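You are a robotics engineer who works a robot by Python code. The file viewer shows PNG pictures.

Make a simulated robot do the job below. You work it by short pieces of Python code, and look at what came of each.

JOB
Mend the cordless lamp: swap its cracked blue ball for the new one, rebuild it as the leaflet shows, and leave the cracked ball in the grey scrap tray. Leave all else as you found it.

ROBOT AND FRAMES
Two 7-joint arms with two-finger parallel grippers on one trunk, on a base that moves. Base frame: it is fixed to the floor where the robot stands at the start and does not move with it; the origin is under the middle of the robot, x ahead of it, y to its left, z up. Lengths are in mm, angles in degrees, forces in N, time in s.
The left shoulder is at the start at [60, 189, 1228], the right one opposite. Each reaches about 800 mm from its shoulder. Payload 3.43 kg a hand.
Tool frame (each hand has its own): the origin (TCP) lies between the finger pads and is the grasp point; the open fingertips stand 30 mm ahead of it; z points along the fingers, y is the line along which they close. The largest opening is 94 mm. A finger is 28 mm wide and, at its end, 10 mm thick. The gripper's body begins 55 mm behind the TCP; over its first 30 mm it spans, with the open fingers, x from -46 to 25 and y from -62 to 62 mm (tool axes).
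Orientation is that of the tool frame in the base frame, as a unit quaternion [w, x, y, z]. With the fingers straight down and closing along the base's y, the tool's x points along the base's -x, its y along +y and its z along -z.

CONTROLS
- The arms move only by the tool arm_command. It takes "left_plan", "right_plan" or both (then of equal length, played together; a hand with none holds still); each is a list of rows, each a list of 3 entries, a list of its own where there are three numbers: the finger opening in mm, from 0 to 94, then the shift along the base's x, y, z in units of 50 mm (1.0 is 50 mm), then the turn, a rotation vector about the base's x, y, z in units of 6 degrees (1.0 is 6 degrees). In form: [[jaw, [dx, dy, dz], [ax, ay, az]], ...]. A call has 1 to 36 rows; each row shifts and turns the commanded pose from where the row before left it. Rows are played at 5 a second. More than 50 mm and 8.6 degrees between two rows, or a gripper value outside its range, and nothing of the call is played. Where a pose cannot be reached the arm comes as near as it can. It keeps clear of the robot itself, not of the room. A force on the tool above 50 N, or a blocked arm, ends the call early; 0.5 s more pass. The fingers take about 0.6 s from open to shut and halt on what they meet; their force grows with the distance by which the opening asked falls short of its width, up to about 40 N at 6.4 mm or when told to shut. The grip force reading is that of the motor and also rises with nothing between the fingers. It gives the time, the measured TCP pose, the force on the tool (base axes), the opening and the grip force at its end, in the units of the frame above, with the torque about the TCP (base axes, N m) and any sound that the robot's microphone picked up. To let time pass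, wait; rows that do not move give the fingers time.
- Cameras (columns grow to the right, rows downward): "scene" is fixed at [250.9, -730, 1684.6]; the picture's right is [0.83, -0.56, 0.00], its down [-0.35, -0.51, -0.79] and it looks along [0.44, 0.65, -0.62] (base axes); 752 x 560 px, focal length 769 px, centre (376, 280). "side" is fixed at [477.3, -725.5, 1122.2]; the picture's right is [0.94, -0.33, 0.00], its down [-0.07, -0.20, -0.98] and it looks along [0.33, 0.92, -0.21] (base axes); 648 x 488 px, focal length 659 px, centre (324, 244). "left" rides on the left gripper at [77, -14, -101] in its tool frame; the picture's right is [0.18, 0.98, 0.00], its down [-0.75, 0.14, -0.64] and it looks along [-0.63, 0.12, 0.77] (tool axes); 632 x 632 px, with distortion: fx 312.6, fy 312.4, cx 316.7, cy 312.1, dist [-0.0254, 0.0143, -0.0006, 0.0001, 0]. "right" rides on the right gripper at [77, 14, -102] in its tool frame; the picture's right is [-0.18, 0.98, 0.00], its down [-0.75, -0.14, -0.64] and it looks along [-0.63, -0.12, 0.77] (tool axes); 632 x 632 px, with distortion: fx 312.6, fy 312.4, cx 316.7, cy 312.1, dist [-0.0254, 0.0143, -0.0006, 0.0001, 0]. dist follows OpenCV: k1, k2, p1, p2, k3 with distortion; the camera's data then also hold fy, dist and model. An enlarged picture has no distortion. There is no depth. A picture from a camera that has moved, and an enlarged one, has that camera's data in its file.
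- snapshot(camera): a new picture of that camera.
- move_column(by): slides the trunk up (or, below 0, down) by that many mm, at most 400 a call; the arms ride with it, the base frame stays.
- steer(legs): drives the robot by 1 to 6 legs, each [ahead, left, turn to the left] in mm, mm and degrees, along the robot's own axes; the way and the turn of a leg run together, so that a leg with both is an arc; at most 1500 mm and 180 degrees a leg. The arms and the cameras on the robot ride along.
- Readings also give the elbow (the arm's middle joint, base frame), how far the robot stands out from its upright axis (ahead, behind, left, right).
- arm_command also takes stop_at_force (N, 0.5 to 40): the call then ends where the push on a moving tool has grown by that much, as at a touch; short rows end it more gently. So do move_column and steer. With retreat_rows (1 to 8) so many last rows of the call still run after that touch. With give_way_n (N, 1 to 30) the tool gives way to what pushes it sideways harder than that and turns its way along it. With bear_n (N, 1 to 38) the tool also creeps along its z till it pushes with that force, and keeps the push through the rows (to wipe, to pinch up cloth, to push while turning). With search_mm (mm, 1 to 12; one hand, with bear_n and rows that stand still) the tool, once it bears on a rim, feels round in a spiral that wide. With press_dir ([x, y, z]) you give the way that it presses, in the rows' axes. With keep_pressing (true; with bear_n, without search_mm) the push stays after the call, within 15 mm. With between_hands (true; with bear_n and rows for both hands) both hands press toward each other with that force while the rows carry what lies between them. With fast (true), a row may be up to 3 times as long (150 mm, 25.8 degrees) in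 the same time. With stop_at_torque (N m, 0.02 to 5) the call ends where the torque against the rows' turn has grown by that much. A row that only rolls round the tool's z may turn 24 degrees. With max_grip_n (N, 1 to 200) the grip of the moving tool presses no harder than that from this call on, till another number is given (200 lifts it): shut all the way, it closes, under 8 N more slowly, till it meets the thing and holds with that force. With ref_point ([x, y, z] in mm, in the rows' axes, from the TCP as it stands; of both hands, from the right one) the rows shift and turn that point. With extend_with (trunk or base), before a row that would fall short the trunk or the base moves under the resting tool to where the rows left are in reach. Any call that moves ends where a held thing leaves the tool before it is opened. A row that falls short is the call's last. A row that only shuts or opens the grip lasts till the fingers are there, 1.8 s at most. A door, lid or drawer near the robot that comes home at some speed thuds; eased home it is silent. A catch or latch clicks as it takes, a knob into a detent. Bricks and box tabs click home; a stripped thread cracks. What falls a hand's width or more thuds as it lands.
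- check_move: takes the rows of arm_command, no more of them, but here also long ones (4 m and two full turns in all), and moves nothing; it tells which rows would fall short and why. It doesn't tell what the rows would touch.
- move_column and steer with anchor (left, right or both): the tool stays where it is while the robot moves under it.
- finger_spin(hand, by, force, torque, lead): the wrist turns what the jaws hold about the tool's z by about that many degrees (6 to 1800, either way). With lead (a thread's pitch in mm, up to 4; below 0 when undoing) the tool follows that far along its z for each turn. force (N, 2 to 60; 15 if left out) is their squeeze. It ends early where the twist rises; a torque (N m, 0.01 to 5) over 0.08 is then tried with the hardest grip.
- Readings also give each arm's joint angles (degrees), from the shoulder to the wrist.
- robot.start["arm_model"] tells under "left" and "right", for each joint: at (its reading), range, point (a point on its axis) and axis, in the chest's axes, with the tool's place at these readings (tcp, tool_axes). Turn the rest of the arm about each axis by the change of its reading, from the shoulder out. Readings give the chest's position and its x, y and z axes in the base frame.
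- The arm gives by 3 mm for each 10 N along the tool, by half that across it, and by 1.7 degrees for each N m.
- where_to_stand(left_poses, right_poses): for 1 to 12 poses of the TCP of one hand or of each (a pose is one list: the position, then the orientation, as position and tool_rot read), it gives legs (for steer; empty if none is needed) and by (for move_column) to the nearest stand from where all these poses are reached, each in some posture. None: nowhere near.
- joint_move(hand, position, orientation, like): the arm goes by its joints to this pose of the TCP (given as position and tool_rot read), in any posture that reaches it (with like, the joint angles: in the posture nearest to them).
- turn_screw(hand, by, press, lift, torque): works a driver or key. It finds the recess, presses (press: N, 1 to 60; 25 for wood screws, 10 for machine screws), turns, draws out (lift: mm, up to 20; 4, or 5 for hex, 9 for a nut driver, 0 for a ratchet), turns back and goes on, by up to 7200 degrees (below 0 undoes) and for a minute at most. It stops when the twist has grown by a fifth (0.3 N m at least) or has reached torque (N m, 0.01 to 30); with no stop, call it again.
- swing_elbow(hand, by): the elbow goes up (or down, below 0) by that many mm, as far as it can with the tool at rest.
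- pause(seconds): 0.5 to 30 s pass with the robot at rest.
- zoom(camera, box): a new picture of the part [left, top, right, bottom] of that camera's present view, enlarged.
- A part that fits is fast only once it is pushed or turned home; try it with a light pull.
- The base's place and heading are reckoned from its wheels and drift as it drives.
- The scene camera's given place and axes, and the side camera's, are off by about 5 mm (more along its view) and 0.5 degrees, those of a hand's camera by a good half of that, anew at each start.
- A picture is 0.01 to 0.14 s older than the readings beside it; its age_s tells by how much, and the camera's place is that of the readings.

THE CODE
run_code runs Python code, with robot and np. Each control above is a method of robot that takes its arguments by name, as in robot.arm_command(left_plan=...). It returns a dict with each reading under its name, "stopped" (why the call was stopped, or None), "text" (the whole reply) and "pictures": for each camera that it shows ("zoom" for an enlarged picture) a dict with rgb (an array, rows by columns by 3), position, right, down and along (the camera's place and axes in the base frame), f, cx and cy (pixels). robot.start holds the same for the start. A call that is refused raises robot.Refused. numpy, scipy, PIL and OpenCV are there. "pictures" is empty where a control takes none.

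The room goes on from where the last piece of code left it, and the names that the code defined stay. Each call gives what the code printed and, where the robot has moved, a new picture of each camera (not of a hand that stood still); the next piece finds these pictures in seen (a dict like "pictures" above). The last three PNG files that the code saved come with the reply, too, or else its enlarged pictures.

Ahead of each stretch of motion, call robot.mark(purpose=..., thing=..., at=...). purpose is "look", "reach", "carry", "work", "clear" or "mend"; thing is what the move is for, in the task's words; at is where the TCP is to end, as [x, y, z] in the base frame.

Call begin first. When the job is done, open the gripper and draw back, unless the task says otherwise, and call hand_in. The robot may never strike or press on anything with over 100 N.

Request:
begin()

```text
The code runs in /workdir/runs/start0.
time_s: 0.0
left_position: [429.1, 155.7, 974.4]
left_tool_rot: [-0.001, 0.0, 1.0, 0.0]
left_wrist_force: [-0.4, 0.0, 0.4]
left_wrist_torque: [0.02, 0.01, 0.0]
left_grip_width: 93.9
left_finger_force: 0.1
left_joint angles: [-5.1, 31.2, 26.8, 99.9, 0.0, 22.1, 5.1]
left_elbow: [294.1, 168.7, 1417.6]
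right_position: [316.5, -150.1, 1076.6]
right_tool_rot: [-0.001, -0.001, 1.0, 0.001]
right_wrist_force: [0.2, 0.5, -0.9]
right_wrist_torque: [-0.01, 0.04, 0.03]
right_grip_width: 94.1
right_finger_force: 0.0
right_joint angles: [-8.5, -4.5, 35.5, 120.8, 0.0, 28.2, 8.5]
right_elbow: [159.5, -175.1, 1504.8]
trunk travel left (down, up): [-800.0, 190.0]
robot x, y, heading: [-0.0, -1.4, -0.1]
stands out: [475.0, 230.0, 260.0, 263.0]
chest position: [1.3, -0.0, 1227.4]
chest axes: [[1.0, 0.0, -0.0013], [0.0, 1.0, 0.0], [0.0013, 0.0, 1.0]]
at 0 s; pictures: scene, right, left, side
```

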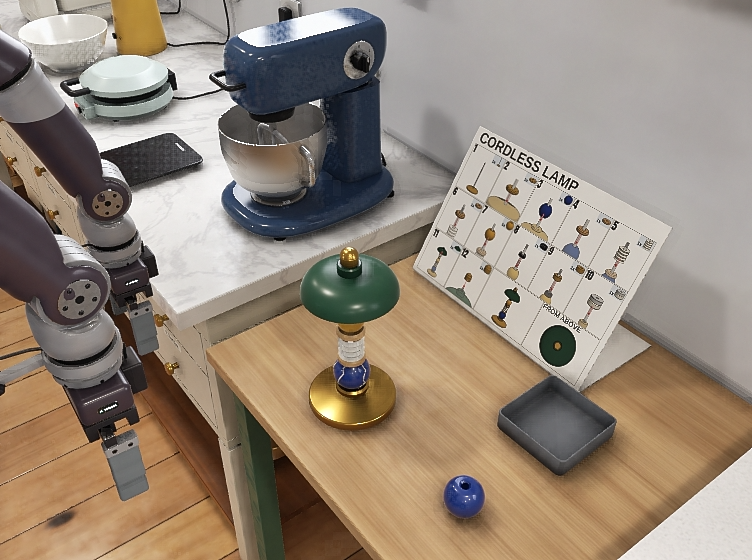

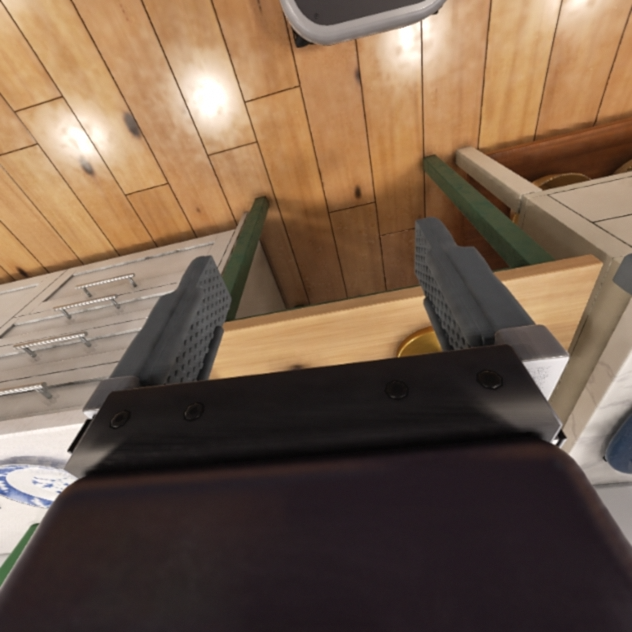

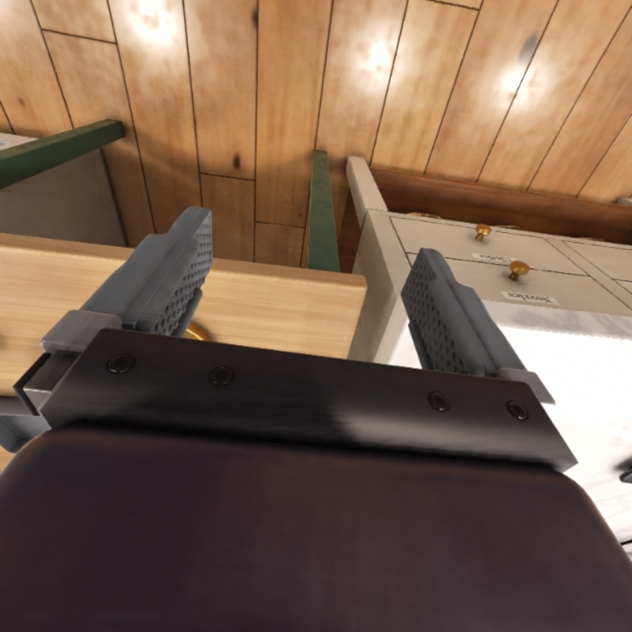

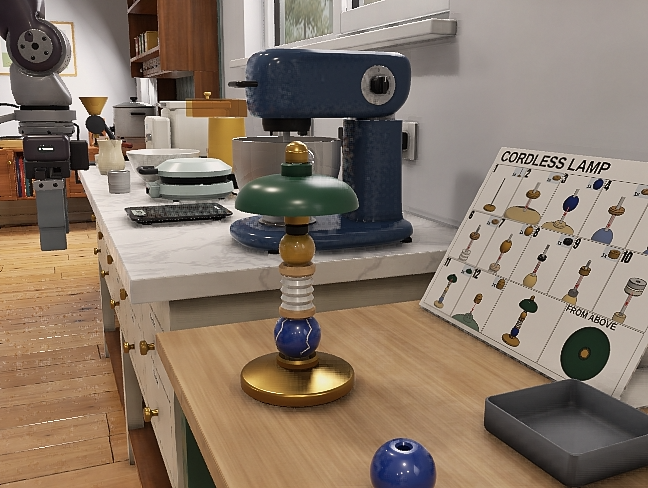

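```python
from PIL import Image
import os
def save(p,name):
    Image.fromarray(p['rgb']).save(name)
r=robot.zoom(camera='scene',box=[405,115,685,395]); save(r['pictures']['zoom'],'z1.png'); print(r['text'])
r=robot.zoom(camera='side',box=[200,130,400,420]); save(r['pictures']['zoom'],'z2.png'); print(r['text'])
r=robot.zoom(camera='scene',box=[270,235,430,440]); save(r['pictures']['zoom'],'z3.png'); print(r['text'])
print(robot.start['arm_model'])
print({k:(v if k!='rgb' else v.shape) for k,v in r['pictures']['zoom'].items()})
```

```text
2.00 times; it has an f, cx and cy of its own
1.68 times; it has an f, cx and cy of its own
2.73 times; it has an f, cx and cy of its own
{'left': {'at': [-5.09, 31.24, 26.76, 99.88, -0.01, 22.11, 5.1], 'range': [[-129.0, 129.0], [-18.0, 155.0], [-26.0, 95.0], [2.0, 147.0], [-164.0, 164.0], [-115.0, 55.0], [-172.0, 172.0]], 'point': [[58.5, 188.8, -99.5], [58.4, 188.8, 0.5], [140.2, 181.5, 136.3], [292.5, 168.0, 191.3], [357.1, 162.2, 124.2], [426.3, 156.1, -46.1], [426.4, 156.1, -116.1]], 'axis': [[-0.0013, 0.0, 1.0], [0.0888, 0.9961, 0.0001], [0.0888, 0.9961, 0.0001], [0.0888, 0.9961, 0.0001], [-0.3764, 0.0335, 0.9259], [0.0889, 0.996, 0.0002], [-0.0016, 0.0, 1.0]], 'slides': [False, False, False, False, False, False, False], 'tcp': [426.6, 156.1, -251.1], 'tool_axes': [[-1.0, 0.0001, -0.0016], [0.0001, 1.0, 0.0], [0.0016, 0.0, -1.0]]}, 'right': {'at': [-8.54, -4.52, 35.49, 120.79, -0.01, 28.21, 8.55], 'range': [[-129.0, 129.0], [-18.0, 155.0], [-26.0, 95.0], [2.0, 147.0], [-164.0, 164.0], [-115.0, 55.0], [-172.0, 172.0]], 'point': [[58.5, -188.8, -99.5], [58.4, -188.8, 0.5], [45.8, -190.7, 158.7], [155.8, -174.1, 277.2], [226.6, -163.5, 217.4], [312.9, -150.6, 55.5], [313.0, -150.6, -14.5]], 'axis': [[0.0013, 0.0, -1.0], [-0.1485,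 0.9889, -0.0002], [-0.1485, 0.9889, -0.0002], [-0.1485, 0.9889, -0.0002], [0.4691, 0.0703, -0.8804], [-0.1487, 0.9889, -0.0003], [0.0018, -0.0001, -1.0]], 'slides': [False, False, False, False, False, False, False], 'tcp': [313.2, -150.6, -149.5], 'tool_axes': [[-1.0, -0.0001, -0.0018], [-0.0001, 1.0, -0.0001], [0.0018, -0.0001, -1.0]]}}
{'position': array([ 250.9, -730. , 1684.6]), 'right': array([ 0.8281, -0.5606,  0.    ]), 'down': array([-0.3452, -0.5099, -0.7879]), 'along': array([ 0.4417,  0.6525, -0.6158]), 'f': 2101.5, 'cx': 447.0, 'cy': 122.9, 'age_s': 0.127, 'rgb': (560, 752, 3)}
at 0 s; pictures: z1.png, z2.png, z3.png
```

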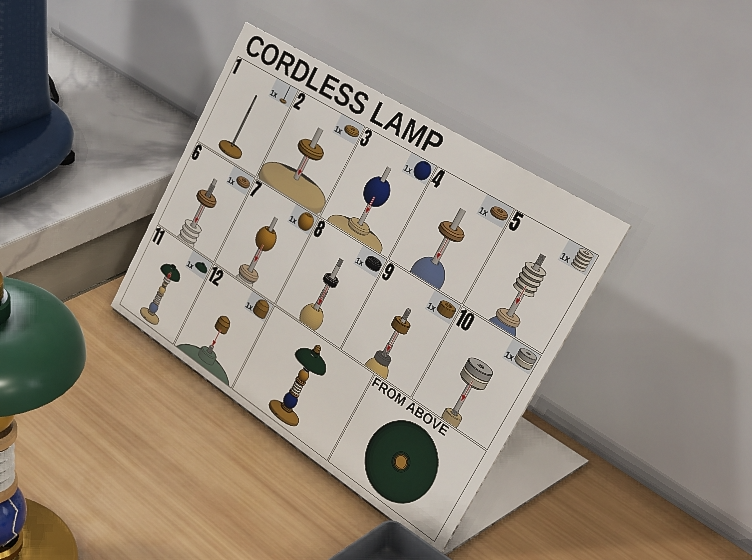

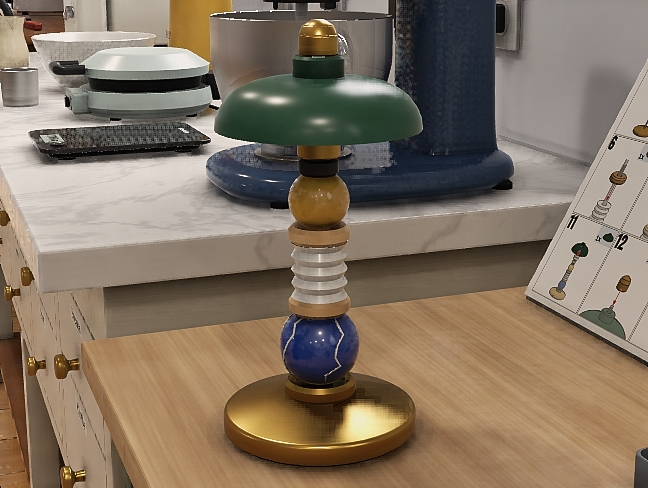

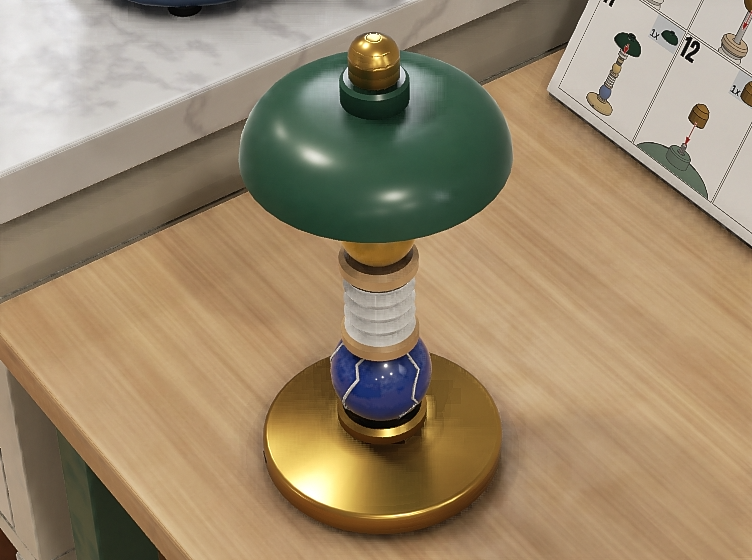

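```python
r=robot.zoom(camera='scene',box=[450,130,575,230]); save(r['pictures']['zoom'],'z1.png'); print(r['text'])
r=robot.zoom(camera='scene',box=[545,175,670,275]); save(r['pictures']['zoom'],'z2.png'); print(r['text'])
r=robot.zoom(camera='scene',box=[425,185,550,285]); save(r['pictures']['zoom'],'z3.png'); print(r['text'])
```

```text
5.60 times; it has an f, cx and cy of its own
5.60 times; it has an f, cx and cy of its own
5.60 times; it has an f, cx and cy of its own
at 0 s; pictures: z1.png, z2.png, z3.png
```

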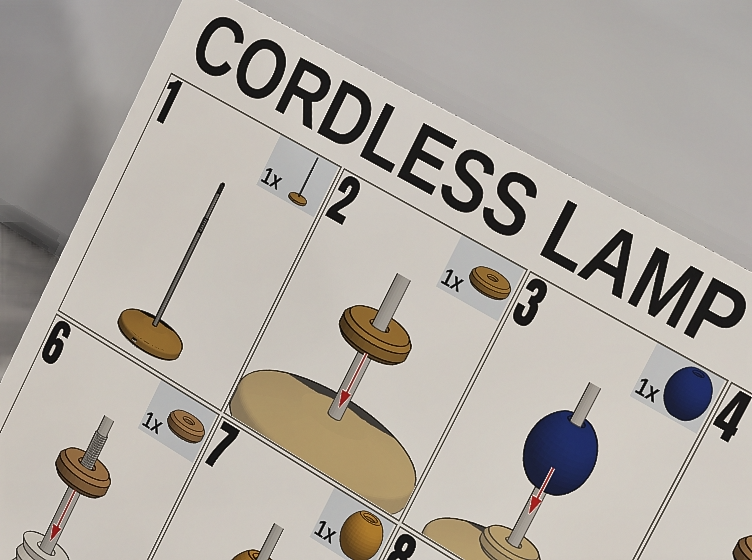

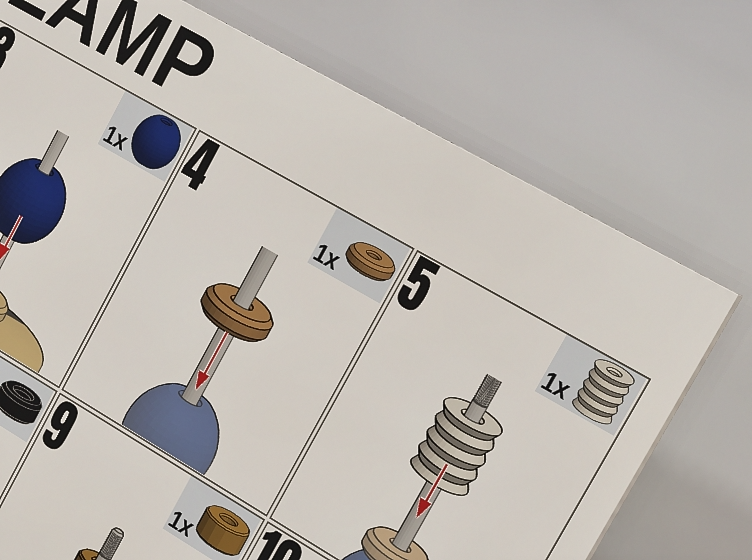

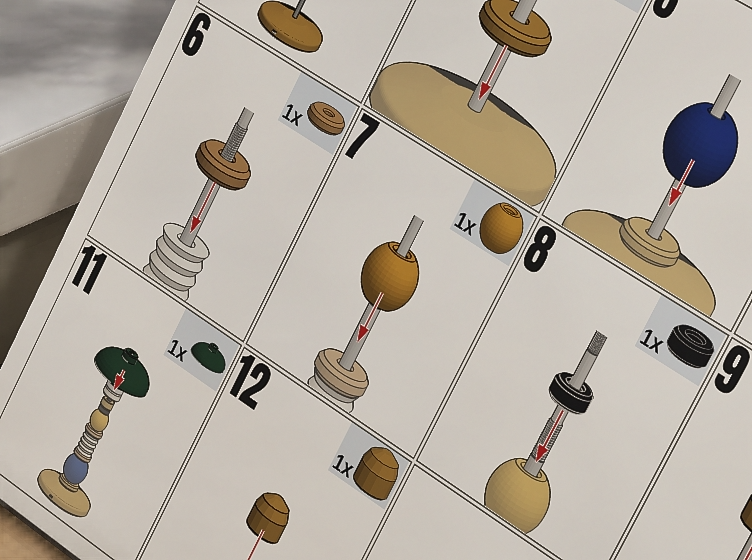

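```python
r=robot.zoom(camera='scene',box=[515,235,640,335]); save(r['pictures']['zoom'],'z1.png'); print(r['text'])
r=robot.zoom(camera='scene',box=[415,235,540,335]); save(r['pictures']['zoom'],'z2.png'); print(r['text'])
r=robot.zoom(camera='side',box=[410,140,648,400]); save(r['pictures']['zoom'],'z3.png'); print(r['text'])
```

```text
5.60 times; it has an f, cx and cy of its own
5.60 times; it has an f, cx and cy of its own
1.88 times; it has an f, cx and cy of its own
at 0 s; pictures: z1.png, z2.png, z3.png
```

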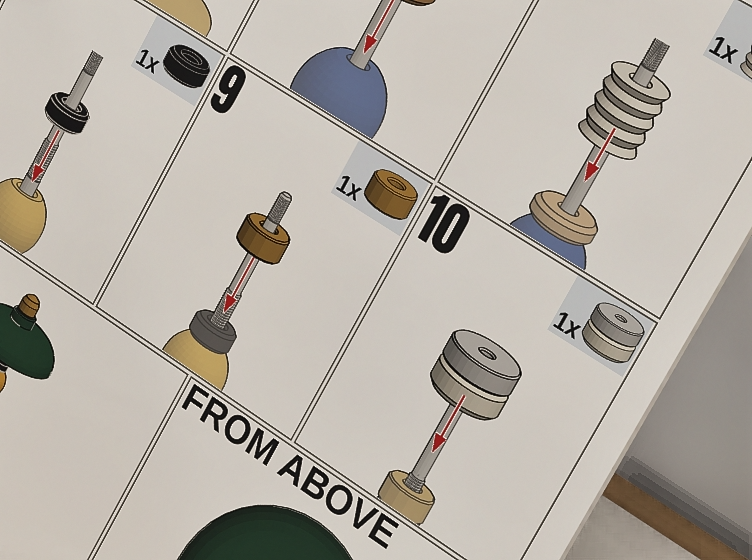

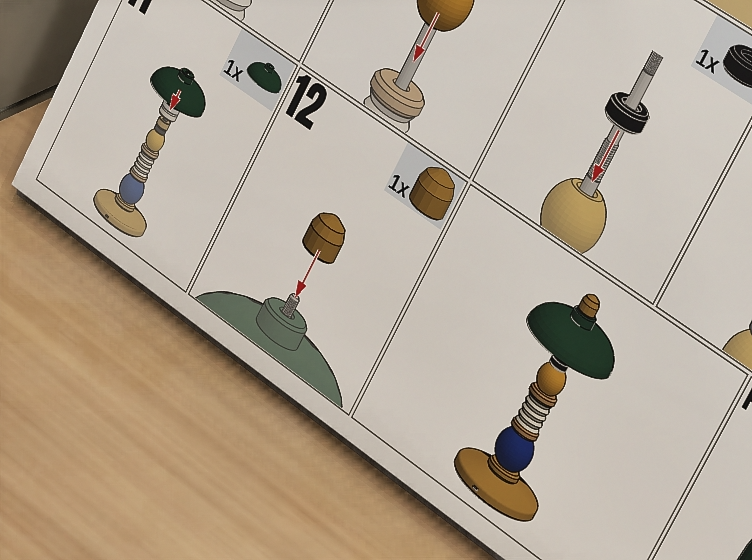

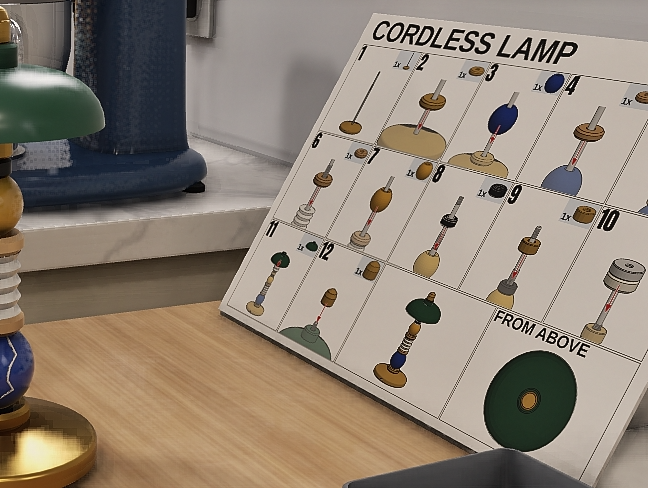

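```python
Z={}
def zoom(cam,box,name=None):
    r=robot.zoom(camera=cam,box=box); p=r['pictures']['zoom']
    if name: save(p,name+'.png'); Z[name]=p
    return p
zoom('side',[232,135,364,234],'s_top')
zoom('side',[232,215,364,314],'s_mid')
zoom('side',[232,310,364,409],'s_bot')
for k,p in Z.items(): print(k,{a:b for a,b in p.items() if a!='rgb'})
```

```text
s_top {'position': array([ 477.3, -725.5, 1122.2]), 'right': array([ 0.9429, -0.3331,  0.    ]), 'down': array([-0.0712, -0.2015, -0.9769]), 'along': array([ 0.3255,  0.9211, -0.2137]), 'f': 3234.3, 'cx': 451.6, 'cy': 536.1, 'age_s': 0.133}
s_mid {'position': array([ 477.3, -725.5, 1122.2]), 'right': array([ 0.9429, -0.3331,  0.    ]), 'down': array([-0.0712, -0.2015, -0.9769]), 'along': array([ 0.3255,  0.9211, -0.2137]), 'f': 3234.3, 'cx': 451.6, 'cy': 143.4, 'age_s': 0.133}
s_bot {'position': array([ 477.3, -725.5, 1122.2]), 'right': array([ 0.9429, -0.3331,  0.    ]), 'down': array([-0.0712, -0.2015, -0.9769]), 'along': array([ 0.3255,  0.9211, -0.2137]), 'f': 3234.3, 'cx': 451.6, 'cy': -323.0, 'age_s': 0.133}
at 0 s; pictures: s_top.png, s_mid.png, s_bot.png
```

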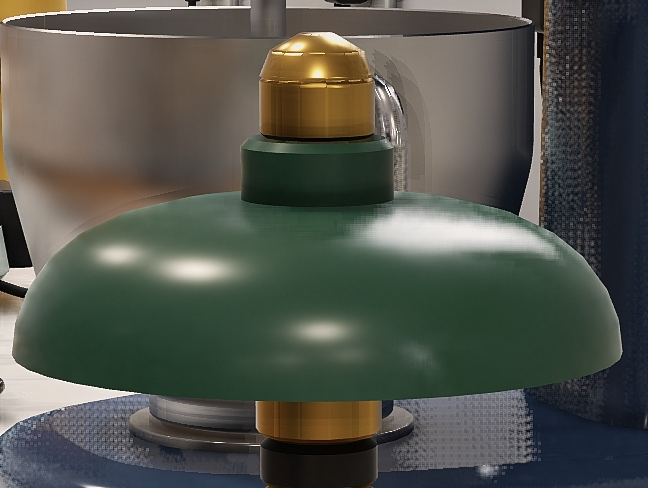

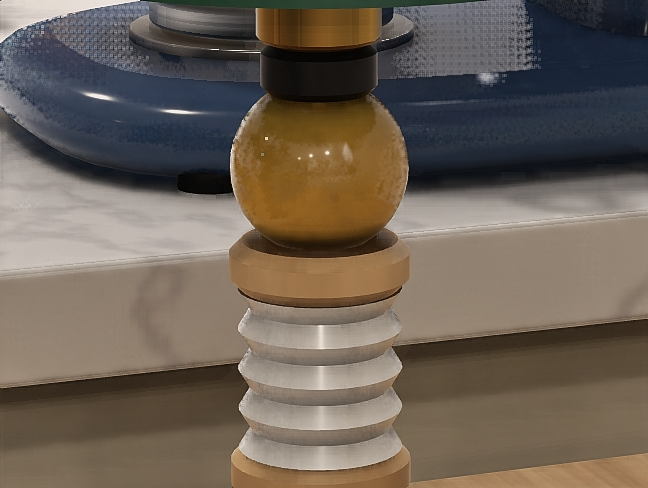

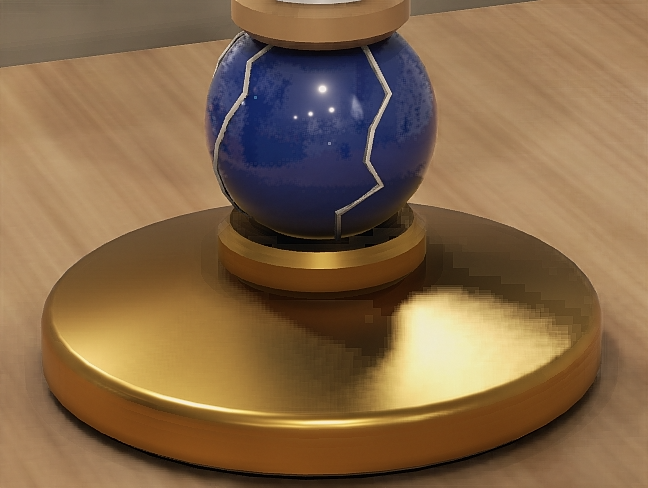

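```python
zoom('scene',[285,240,415,337],'c_top')
zoom('scene',[285,335,415,432],'c_bot')
zoom('scene',[430,365,650,529],'c_tray')
for k,p in Z.items(): print(k,{a:b for a,b in p.items() if a!='rgb'})
```

```text
s_top {'position': array([ 477.3, -725.5, 1122.2]), 'right': array([ 0.9429, -0.3331,  0.    ]), 'down': array([-0.0712, -0.2015, -0.9769]), 'along': array([ 0.3255,  0.9211, -0.2137]), 'f': 3234.3, 'cx': 451.6, 'cy': 536.1, 'age_s': 0.133}
s_mid {'position': array([ 477.3, -725.5, 1122.2]), 'right': array([ 0.9429, -0.3331,  0.    ]), 'down': array([-0.0712, -0.2015, -0.9769]), 'along': array([ 0.3255,  0.9211, -0.2137]), 'f': 3234.3, 'cx': 451.6, 'cy': 143.4, 'age_s': 0.133}
s_bot {'position': array([ 477.3, -725.5, 1122.2]), 'right': array([ 0.9429, -0.3331,  0.    ]), 'down': array([-0.0712, -0.2015, -0.9769]), 'along': array([ 0.3255,  0.9211, -0.2137]), 'f': 3234.3, 'cx': 451.6, 'cy': -323.0, 'age_s': 0.133}
c_top {'position': array([ 250.9, -730. , 1684.6]), 'right': array([ 0.8281, -0.5606,  0.    ]), 'down': array([-0.3452, -0.5099, -0.7879]), 'along': array([ 0.4417,  0.6525, -0.6158]), 'f': 4441.3, 'cx': 526.1, 'cy': 230.9, 'age_s': 0.127}
c_bot {'position': array([ 250.9, -730. , 1684.6]), 'right': array([ 0.8281, -0.5606,  0.    ]), 'down': array([-0.3452, -0.5099, -0.7879]), 'along': array([ 0.4417,  0.6525, -0.6158]), 'f': 4441.3, 'cx': 526.1, 'cy': -317.5, 'age_s': 0.127}
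c_tray {'position': array([ 250.9, -730. , 1684.6]), 'right': array([ 0.8281, -0.5606,  0.    ]), 'down': array([-0.3452, -0.5099, -0.7879]), 'along': array([ 0.4417,  0.6525, -0.6158]), 'f': 2626.9, 'cx': -184.0, 'cy': -290.2, 'age_s': 0.127}
at 0 s; pictures: c_top.png, c_bot.png, c_tray.png
```

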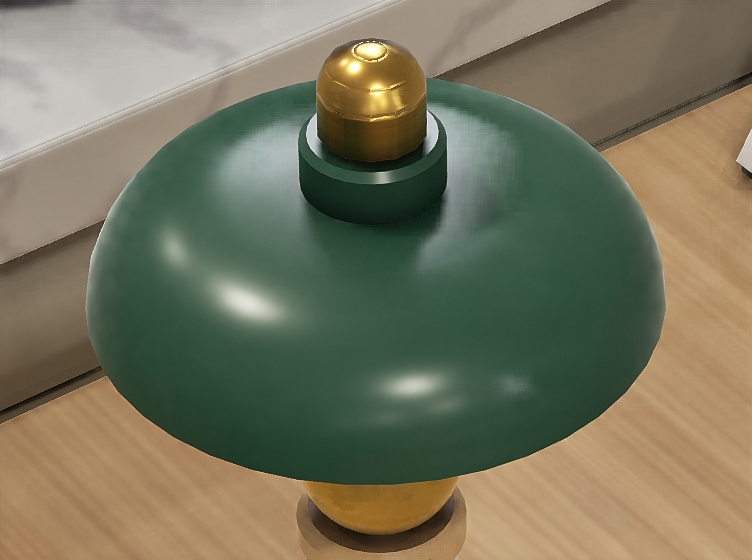

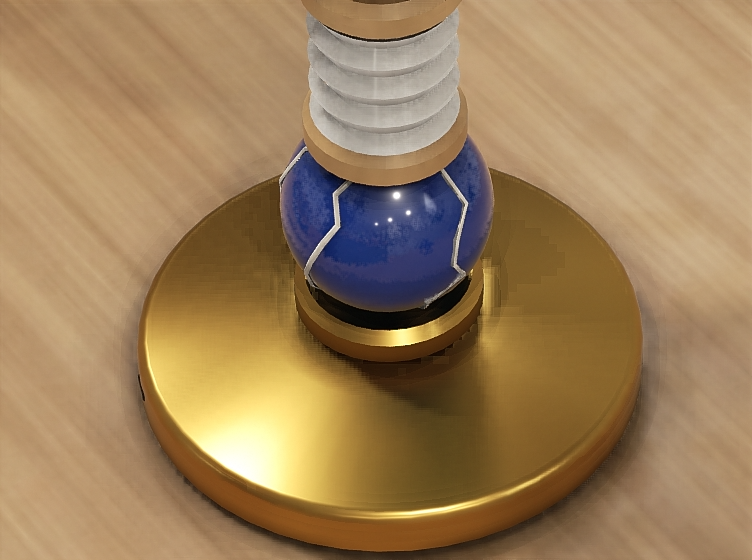

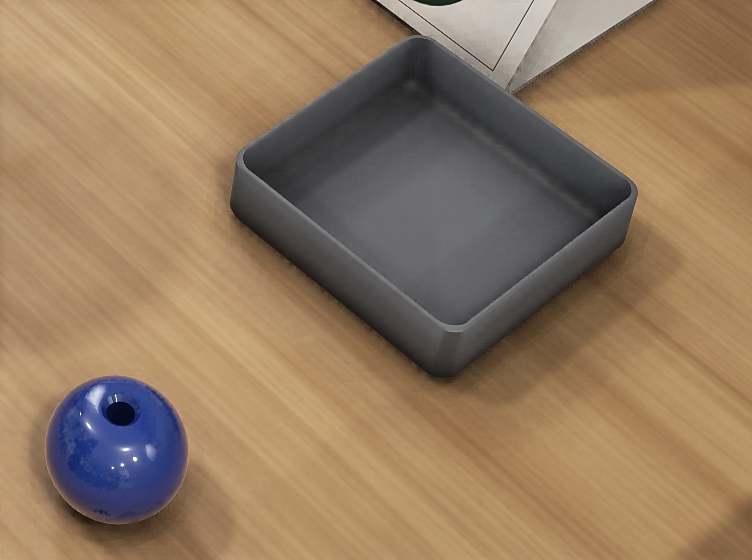

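```python
import cv2
def ray(p,u,v):
    if 'dist' in p and p['dist'] is not None and np.any(p['dist']):
        K=np.array([[p['f'],0,p['cx']],[0,p.get('fy',p['f']),p['cy']],[0,0,1]])
        x,y=cv2.undistortPoints(np.array([[[u,v]]],float),K,np.array(p['dist'],float))[0,0]
    else:
        x=(u-p['cx'])/p['f']; y=(v-p['cy'])/p['f']
    d=np.array(p['along'])+x*np.array(p['right'])+y*np.array(p['down'])
    return np.array(p['position'],float), d/np.linalg.norm(d)
def proj(p,X):
    X=np.asarray(X,float)-p['position']
    x=X@p['right']/(X@p['along']); y=X@p['down']/(X@p['along'])
    if 'dist' in p and p['dist'] is not None and np.any(p['dist']):
        k1,k2,p1,p2,k3=p['dist']; r2=x*x+y*y; c=1+k1*r2+k2*r2*r2+k3*r2**3
        x,y=x*c+2*p1*x*y+p2*(r2+2*x*x), y*c+p1*(r2+2*y*y)+2*p2*x*y
    return np.array([p['cx']+p['f']*x,p['cy']+p.get('fy',p['f'])*y]).T
def tri(*rs):
    A=np.zeros((3,3));b=np.zeros(3)
    for o,d in rs:
        M=np.eye(3)-np.outer(d,d);A+=M;b+=M@o
    X=np.linalg.solve(A,b)
    return X,[round(float(np.linalg.norm((np.eye(3)-np.outer(d,d))@(X-o))),2) for o,d in rs]
def onz(p,u,v,z):
    o,d=ray(p,u,v); return o+d*(z-o[2])/d[2]
np.set_printoptions(precision=2,suppress=True,linewidth=160)
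S0=robot.start['pictures']
print(S0['left'].keys())
print('finial top',tri(ray(Z['s_top'],317,33),ray(Z['c_top'],370,49)))
print('ball',tri(ray(Z['s_bot'],321.5,125),ray(Z['c_bot'],387,203)))
print('table corner',tri(ray(S0['side'],155,334),ray(S0['scene'],208,349)))
print('newball hole',tri(ray(S0['side'],403,446),ray(Z['c_tray'],120,408)))
print('tray corner',tri(ray(S0['side'],486,399),ray(Z['c_tray'],238,158)))
print('tray corner',tri(ray(S0['side'],573,379),ray(Z['c_tray'],418,36)))
print('tray corner',tri(ray(S0['side'],574,457),ray(Z['c_tray'],452,329)))
print('leaflet',tri(ray(S0['side'],419,306),ray(S0['scene'],413,267)))
print('leaflet top',tri(ray(S0['side'],501,147),ray(S0['scene'],479,126)))
zoom('side',[0,100,130,260],'s_hand')
zoom('scene',[60,370,200,510],'c_handR')
zoom('scene',[80,240,200,360],'c_handL')
```

```text
dict_keys(['position', 'right', 'down', 'along', 'f', 'cx', 'cy', 'fy', 'dist', 'model', 'age_s', 'rgb'])
finial top (array([ 697.34,   -6.83, 1075.9 ]), [1.12, 1.12])
ball (array([696.79,  -6.31, 845.06]), [0.85, 0.85])
table corner (array([550.26, 223.62, 786.22]), [1.44, 1.44])
newball hole (array([ 711.84, -263.19,  832.5 ]), [0.58, 0.58])
tray corner (array([ 848.72, -180.05,  816.54]), [0.89, 0.89])
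tray corner (array([ 967.14, -170.59,  817.54]), [1.04, 1.04])
tray corner (array([ 862.1, -298.9,  812.6]), [1.03, 1.03])
leaflet (array([978.93, 217.02, 784.88]), [0.2, 0.2])
leaflet top (array([1121.05,  218.49, 1045.12]), [1.88, 1.88])
at 0 s; pictures: s_hand.png, c_handR.png, c_handL.png
```

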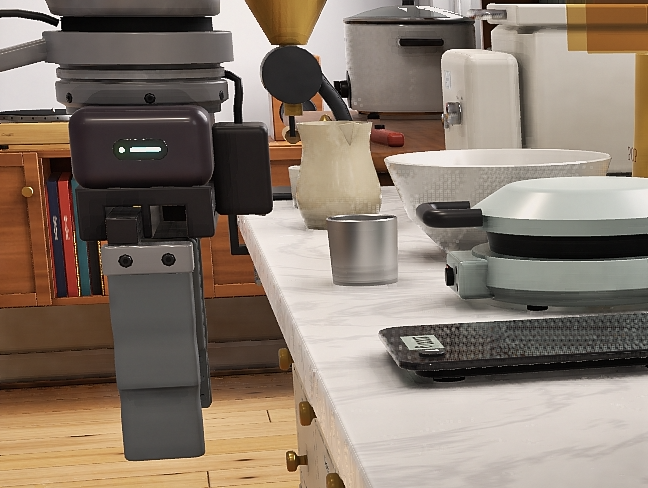

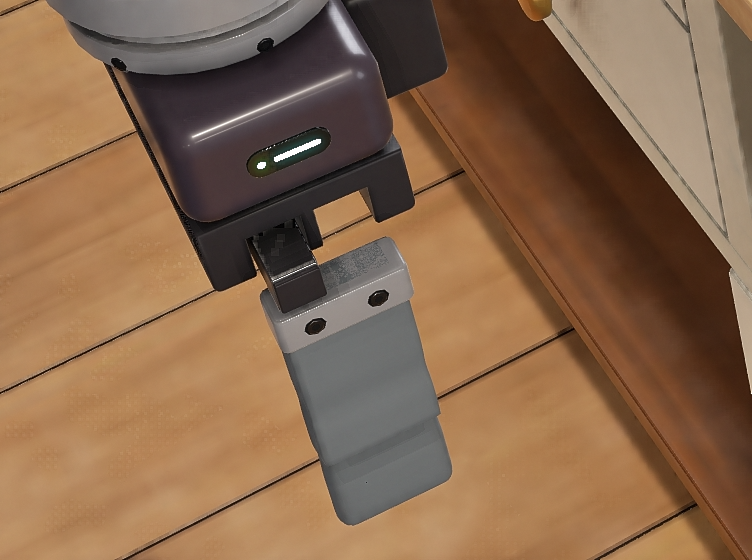

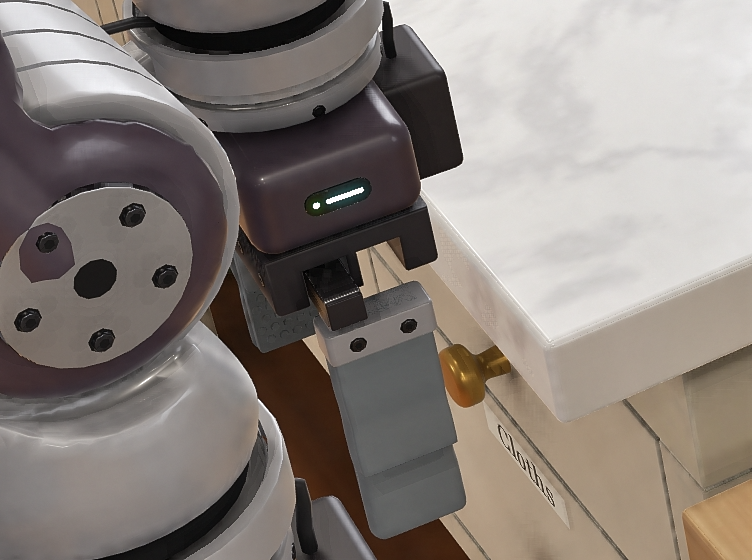

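```python
for nm,T in (('s_hand',[429.1,155.7,974.4]),('c_handL',[429.1,155.7,974.4]),('c_handR',[316.5,-150.1,1076.6])):
    for dx in (-14,14):
        print(nm,dx,proj(Z[nm],np.array(T)+[dx,-57,-30]))
print(tri(ray(Z['s_hand'],126,261),ray(Z['c_handL'],358,345)), tri(ray(Z['s_hand'],168,259),ray(Z['c_handL'],408,326)))
print(tri(ray(Z['s_hand'],164,459),ray(Z['c_handL'],421,524)))
ax=np.array([697.0,-6.5])
def hz(p,u,v,ax=ax,r=0):
    # height where ray passes closest to the vertical axis (r: nearer by r)
    o,d=ray(p,u,v); t=((ax-o[:2])@d[:2])/(d[:2]@d[:2]); t-=r/np.linalg.norm(d[:2]); X=o+d*t
    return X[2]
def wd(p,u1,u2,v,ax=ax):
    out=[]
    for u in (u1,u2):
        o,d=ray(p,u,v); t=((ax-o[:2])@d[:2])/(d[:2]@d[:2]); out.append(o+d*t)
    return round(float(np.linalg.norm(out[0]-out[1])),1), (out[0]+out[1])/2
print('finial',wd(Z['s_top'],260,375,105),hz(Z['s_top'],317,138,r=13))
print('hub',wd(Z['s_top'],241,395,170),hz(Z['s_top'],317,155,r=18),hz(Z['s_top'],317,207,r=18))
print('shade',wd(Z['s_top'],13,622,352),hz(Z['s_top'],317,401,r=71))
print('nut',wd(Z['s_mid'],256,381,25),hz(Z['s_mid'],319,48,r=15))
print('black',wd(Z['s_mid'],260,378,70),hz(Z['s_mid'],319,100,r=14))
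print('amber',wd(Z['s_mid'],231,409,168))
print('disc2',wd(Z['s_mid'],229,410,265),hz(Z['s_mid'],319,258,r=19),hz(Z['s_mid'],319,306,r=19))
print('rib',wd(Z['s_mid'],239,402,365),hz(Z['s_mid'],319,471,r=19))
print('disc1',wd(Z['s_bot'],231,410,10),hz(Z['s_bot'],319,50,r=19))
print('ball',wd(Z['s_bot'],206,437,125))
print('brass',wd(Z['s_bot'],218,427,243),hz(Z['s_bot'],322,255,r=22),hz(Z['s_bot'],322,294,r=23))
print('base',wd(Z['s_bot'],41,602,330),hz(Z['s_bot'],322,420,r=68),hz(Z['s_bot'],322,478,r=68))
for nm,uv in dict(tabR1=(751,400),tabR2=(625,322),tabF=(375,560),cnt1=(751,452),cnt2=(655,560),leafR=(580,393),leafB=(650,345),tabL=(420,253)).items():
    print(nm,onz(S0['scene'],*uv,785))
```

```text
s_hand -14 [126.41 470.35]
s_hand 14 [203.89 464.9 ]
c_handL -14 [373.86 535.83]
c_handL 14 [463.45 499.75]
c_handR -14 [341.91 527.31]
c_handR 14 [451.04 474.38]
(array([ 422.  ,   84.37, 1026.74]), [0.9, 0.9]) (array([ 436.61,   84.16, 1026.91]), [0.86, 0.86])
(array([428.48,  91.05, 949.08]), [0.99, 0.99])
finial (26.5, array([ 698.32,   -7.15, 1059.84])) 1053.4338184001608
hub (35.7, array([ 698.25,   -7.33, 1044.87])) 1050.0659372398634 1038.2872261204545
shade (141.6, array([ 696.17,  -13.28, 1003.21])) 1002.906978245995
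nut (29.4, array([697.91,  -7.08, 986.52])) 983.7692340334113
black (27.9, array([697.94,  -7.06, 975.71])) 971.2789652082491
amber (42.3, array([697.88,  -7.39, 952.02]))
disc2 (43.3, array([697.56,  -7.33, 928.21])) 934.6441828011812 923.0430415937551
rib (39.3, array([697.61,  -7.22, 903.29])) 882.577693668119
disc1 (43.5, array([697.35,  -7.26, 875.19])) 871.2813587860481
ball (56.5, array([697.23,  -7.68, 845.85]))
brass (51.6, array([697.26,  -7.5 , 815.03])) 820.6033437738304 811.026584974159
base (138.2, array([695.44, -12.72, 794.46])) 799.601906812064 785.3136326945972
tabR1 [1214.82 -365.03  785.  ]
tabR2 [1194.29 -124.8   785.  ]
tabF [ 564.85 -263.9   785.  ]
cnt1 [1123.49 -428.72  785.  ]
cnt2 [ 865.26 -467.27  785.  ]
leafR [1001.77 -202.51  785.  ]
leafB [1183.6  -189.81  785.  ]
tabL [1017.48  246.36  785.  ]
at 0 s; pictures: none, as the robot has not moved
```

```python
print('left counter corner top',tri(ray(S0['side'],130,280),ray(S0['scene'],179,315)))
for uv in [(300,262),(440,200),(140,255),(60,130)]:
    print('L counter',onz(S0['scene'],*uv,878))
R=S0['right'];L=S0['left']
for uv in [(225,322),(420,288),(594,256)]:
    print('table edge R cam',onz(R,*uv,765),onz(R,*uv,781))
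for uv in [(262,198),(430,157),(463,150),(150,250),(0,285)]:
    print('floor R',uv,onz(R,*uv,0))
for uv in [(120,122),(320,152),(355,157)]:
    print('floor L',uv,onz(L,*uv,0))
for uv in [(0,433),(80,421)]:
    print('R counter',uv,onz(R,*uv,875))
for z in (875,):
    print([onz(S0['scene'],*uv,z) for uv in [(751,452),(655,560)]])
for z in (100,200,300): print('base front',z,onz(R,320,45,z),onz(R,430,15,z))
print('mixer',tri(ray(S0['side'],229,85),ray(S0['scene'],211,77)))
Image.fromarray(R['rgb']).resize((1264,1264),Image.LANCZOS).save('a.png')
```

```text
left counter corner top (array([519.47, 240.44, 866.33]), [0.07, 0.07])
L counter [747.75 241.94 878.  ]
L counter [1076.57  265.49  878.  ]
L counter [522.7  419.43 878.  ]
L counter [545.59 984.16 878.  ]
table edge R cam [ 570.64 -363.92  765.  ] [ 557.79 -355.11  781.  ]
table edge R cam [558.99 -25.96 765.  ] [546.59 -30.24 781.  ]
table edge R cam [547.08 232.43 765.  ] [535.14 218.14 781.  ]
floor R (262, 198) [ 616.85 -417.04    0.  ]
floor R (430, 157) [586.21 200.76   0.  ]
floor R (463, 150) [583.88 312.03   0.  ]
floor R (150, 250) [ 739.35 -948.44    0.  ]
floor R (0, 285) [  776.41 -1728.1      0.  ]
floor L (120, 122) [ 613.55 -410.18    0.  ]
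floor L (320, 152) [585.55 195.51   0.  ]
floor L (355, 157) [579.27 307.85   0.  ]
R counter (0, 433) [ 671.39 -828.85  875.  ]
R counter (80, 421) [ 661.79 -652.01  875.  ]
[array([1036.19, -458.86,  875.  ]), array([ 803.79, -493.55,  875.  ])]
base front 100 [ 223.62 -124.55  100.  ] [218.62 157.82 100.  ]
base front 200 [ 225.04 -125.65  200.  ] [220.5  130.52 200.  ]
base front 300 [ 226.45 -126.74  300.  ] [222.38 103.23 300.  ]
mixer (array([ 718.62,  464.01, 1147.89]), [0.3, 0.3])
at 0 s; pictures: a.png
```

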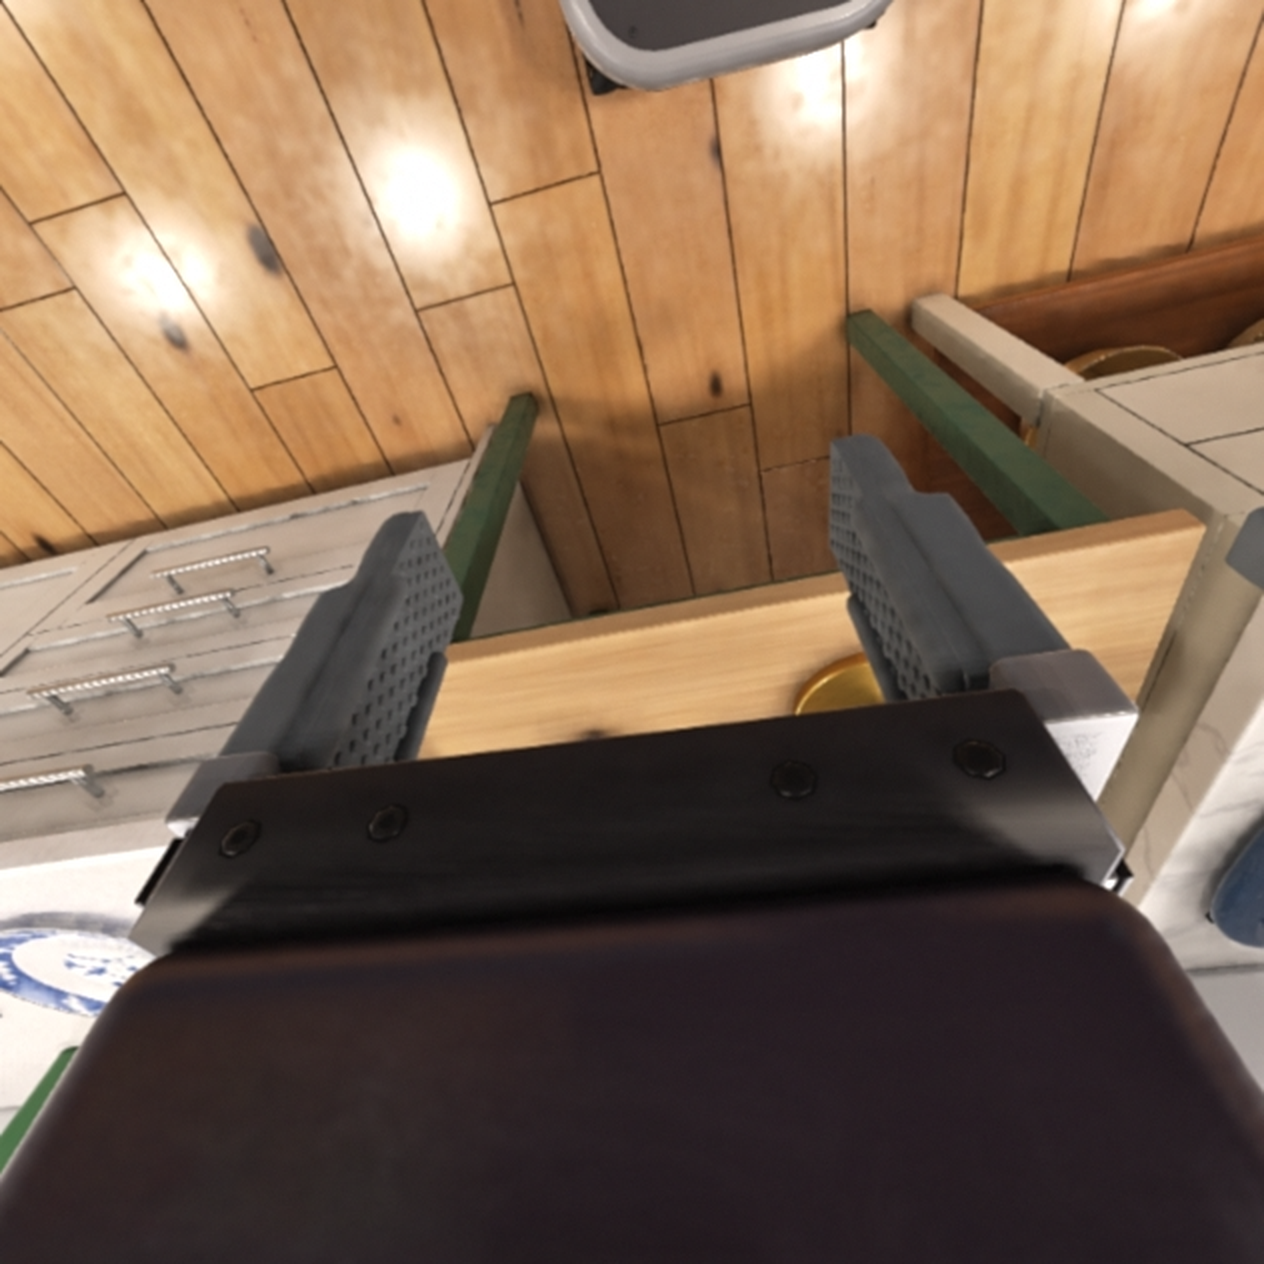

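```python
from scipy.spatial.transform import Rotation as Rot
from scipy.optimize import least_squares
AM=robot.start['arm_model']
def fk(hand,q,chest=np.array([1.3,0,1227.4]),pts=False):
    m=AM[hand]; R=np.eye(3); t=np.zeros(3); P=[]
    for i in range(7):
        a=np.array(m['axis'][i]); a=a/np.linalg.norm(a); p=np.array(m['point'][i])
        P.append(R@p+t+chest)
        Ri=Rot.from_rotvec(a*np.radians(q[i]-m['at'][i])).as_matrix()
        t=R@(p-Ri@p)+t; R=R@Ri
    pos=R@np.array(m['tcp'])+t+chest; Rt=R@np.array(m['tool_axes']).T
    return (pos,Rt,np.array(P)) if pts else (pos,Rt)
RD=np.diag([-1.,1,-1])
def ori(yaw=0,tilt=0):
    return Rot.from_euler('z',yaw,degrees=True).as_matrix()@Rot.from_euler('y',-tilt,degrees=True).as_matrix()@RD
def ik(hand,pos,R,chest,q0=None):
    m=AM[hand]; lo,hi=np.array(m['range']).T
    q0=np.array(m['at'] if q0 is None else q0,float)
    def f(q):
        p,Rt=fk(hand,q,chest)
        mid=(q-(lo+hi)/2)/((hi-lo)/2)
        return np.r_[p-pos,Rot.from_matrix(Rt@R.T).as_rotvec()*300,0.3*mid**3]
    s=least_squares(f,np.clip(q0,lo+1,hi-1),bounds=(lo,hi))
    return s.x,np.linalg.norm(s.fun[:6]),np.min(np.minimum(s.x-lo,hi-s.x))
tests=[('right',(697,0,1160),0,0),('right',(697,0,1015),0,0),('right',(800,-140,812),0,0),('right',(640,-370,850),0,0),('right',(790,-370,812),0,0),
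('right',(685,0,1110),20,52),('right',(685,0,850),20,52),('right',(600,-110,808),0,52),('right',(600,-340,808),0,52),('right',(900,-235,820),0,52),
('left',(697,0,1160),0,0),('left',(810,130,850),0,0),('left',(640,50,825),-45,45),('left',(685,0,1110),-20,52),('left',(600,120,808),0,52)]
for dx,dz in ((200,0),(250,0),(250,-60)):
    print(dx,dz)
    for h,p,yw,tl in tests:
        q,e,mg=ik(h,np.array(p,float),ori(yw,tl),np.array([1.3+dx,0,1227.4+dz]))
        print(' ',h,p,yw,tl,np.round(q),round(e,1),round(mg))
```

```text
200 0
  right (697, 0, 1160) 0 0 [-23.  41. -12.  93.   0.  55.  23.] 19.1 0
  right (697, 0, 1015) 0 0 [-23.  49.   5.  84.   0.  42.  23.] 0.0 13
  right (800, -140, 812) 0 0 [-5. 96. -3. 37.  0. 50.  5.] 0.0 5
  right (640, -370, 850) 0 0 [ 25.  64.  13.  85.  -0.  18. -25.] 0.0 37
  right (790, -370, 812) 0 0 [ 19. 106. -12.  31.  -0.  55. -19.] 6.6 0
  right (685, 0, 1110) 20 52 [-26.  16.  26. 117.   9. -31.  -4.] 0.0 30
  right (685, 0, 850) 20 52 [-26.  56.  47.  79.   6. -54.   0.] 0.0 48
  right (600, -110, 808) 0 52 [-24.  61.  57.  83.  20. -72.   9.] 0.0 38
  right (600, -340, 808) 0 52 [ 40.  63.  52.  81. -34. -64. -11.] 0.0 43
  right (900, -235, 820) 0 52 [  6.  91.  11.  45. -13. -20.   9.] 0.0 37
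  left (697, 0, 1160) 0 0 [-23.  41. -12.  93.   0.  55.  23.] 19.2 0
  left (810, 130, 850) 0 0 [-6. 92. -3. 39.  0. 52.  6.] 0.0 3
  left (640, 50, 825) -45 45 [ -7.  58.  45.  85. -34. -51.  -6.] 0.0 50
  left (685, 0, 1110) -20 52 [-26.  16.  26. 117.   9. -31.  -4.] 0.0 30
  left (600, 120, 808) 0 52 [-21.  61.  57.  84.  17. -73.   8.] 0.0 38
250 0
  right (697, 0, 1160) 0 0 [-26.  36. -12. 101.   0.  55.  26.] 2.2 0
  right (697, 0, 1015) 0 0 [-26.  42.   7.  96.   0.  35.  26.] 0.0 20
  right (800, -140, 812) 0 0 [-6. 81.  7. 60.  0. 33.  6.] 0.0 22
  right (640, -370, 850) 0 0 [ 29.  58.  18.  94.  -0.  10. -29.] 0.0 44
  right (790, -370, 812) 0 0 [ 21.  86.   4.  52.  -0.  39. -21.] 0.0 16
  right (685, 0, 1110) 20 52 [-31.   8.  31. 124.  15. -36.  -5.] 0.0 23
  right (685, 0, 850) 20 52 [-31.  54.  51.  85.  10. -62.   2.] 0.0 44
  right (600, -110, 808) 0 52 [-32.  63.  60.  87.  25. -78.  15.] 0.0 35
  right (600, -340, 808) 0 52 [ 50.  63.  53.  86. -40. -68. -18.] 0.0 42
  right (900, -235, 820) 0 52 [  6.  80.  22.  58.  -9. -32.   4.] 0.0 48
  left (697, 0, 1160) 0 0 [-26.  36. -12. 101.   0.  55.  26.] 2.2 0
  left (810, 130, 850) 0 0 [-7. 76.  6. 62.  0. 36.  7.] 0.0 19
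  left (640, 50, 825) -45 45 [ -9.  56.  50.  90. -29. -59. -11.] 0.0 45
  left (685, 0, 1110) -20 52 [-31.   8.  31. 124.  15. -36.  -5.] 0.0 23
  left (600, 120, 808) 0 52 [-28.  62.  61.  87.  22. -80.  14.] 0.0 34
250 -60
  right (697, 0, 1160) 0 0 [-26.  28. -12. 104.   0.  55.  26.] 33.4 0
  right (697, 0, 1015) 0 0 [-26.  36.   5.  97.   0.  43.  26.] 0.0 12
  right (800, -140, 812) 0 0 [-6. 71.  7. 68.  0. 34.  6.] 0.0 21
  right (640, -370, 850) 0 0 [ 29.  48.  18. 100.  -0.  14. -29.] 0.0 41
  right (790, -370, 812) 0 0 [ 21.  75.   5.  61.  -0.  39. -21.] 0.0 16
  right (685, 0, 1110) 20 52 [-31.   2.  21. 128.  21. -25. -12.] 0.0 19
  right (685, 0, 850) 20 52 [-31.  41.  50.  96.  10. -60.   2.] 0.0 45
  right (600, -110, 808) 0 52 [-32.  49.  62. 100.  25. -79.  15.] 0.0 33
  right (600, -340, 808) 0 52 [ 50.  49.  55.  97. -41. -67. -18.] 0.0 40
  right (900, -235, 820) 0 52 [  6.  67.  27.  65.  -9. -31.   4.] 0.0 53
  left (697, 0, 1160) 0 0 [-26.  28. -12. 104.   0.  55.  26.] 33.5 0
  left (810, 130, 850) 0 0 [-7. 67.  5. 69.  0. 39.  7.] 0.0 16
  left (640, 50, 825) -45 45 [ -9.  42.  52. 100. -30. -57. -10.] 0.0 43
  left (685, 0, 1110) -20 52 [-31.   2.  21. 128.  21. -25. -12.] 0.0 19
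  left (600, 120, 808) 0 52 [-28.  48.  63. 100.  22. -80.  14.] 0.0 32
at 0 s; pictures: none, as the robot has not moved
```

```python
robot.mark(purpose='reach',thing='cordless lamp',at=[566,-138,1077])
r=robot.steer(legs=[[250,12,0]])
print(r['text']); print(r.keys())
```

```text
time_s: 2.5
left_position: [674.6, 174.9, 974.8]
left_tool_rot: [-0.001, -0.006, 1.0, 0.001]
left_wrist_force: [-0.5, -0.2, 0.3]
left_wrist_torque: [0.02, -0.03, -0.05]
left_grip_width: 93.9
left_finger_force: 0.1
left_joint angles: [-5.1, 31.2, 26.7, 99.9, 0.0, 22.2, 5.1]
left_elbow: [537.8, 187.0, 1417.3]
right_position: [563.9, -134.3, 1076.5]
right_tool_rot: [0.0, -0.005, 1.0, -0.001]
right_wrist_force: [0.1, 0.1, -0.1]
right_wrist_torque: [0.02, -0.01, 0.01]
right_grip_width: 94.1
right_finger_force: 0.1
right_joint angles: [-8.5, -4.5, 35.5, 120.8, 0.0, 28.2, 8.5]
right_elbow: [406.4, -158.4, 1506.1]
trunk travel left (down, up): [-800.0, 190.0]
robot x, y, heading: [249.5, 12.0, 0.5]
stands out: [475.0, 250.0, 260.0, 263.0]
chest position: [248.8, 14.4, 1227.1]
chest axes: [[1.0, 0.0098, -0.0013], [-0.0098, 1.0, 0.0], [0.0013, 0.0001, 1.0]]
dict_keys(['stopped', 'text', 'time_s', 'left_position', 'left_tool_rot', 'left_wrist_force', 'left_wrist_torque', 'left_grip_width', 'left_finger_force', 'left_joint angles', 'left_elbow', 'right_position', 'right_tool_rot', 'right_wrist_force', 'right_wrist_torque', 'right_grip_width', 'right_finger_force', 'right_joint angles', 'right_elbow', 'trunk travel left (down, up)', 'robot x, y, heading', 'stands out', 'chest position', 'chest axes', 'pictures'])
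at 2 s; pictures: scene, right, left, side
```

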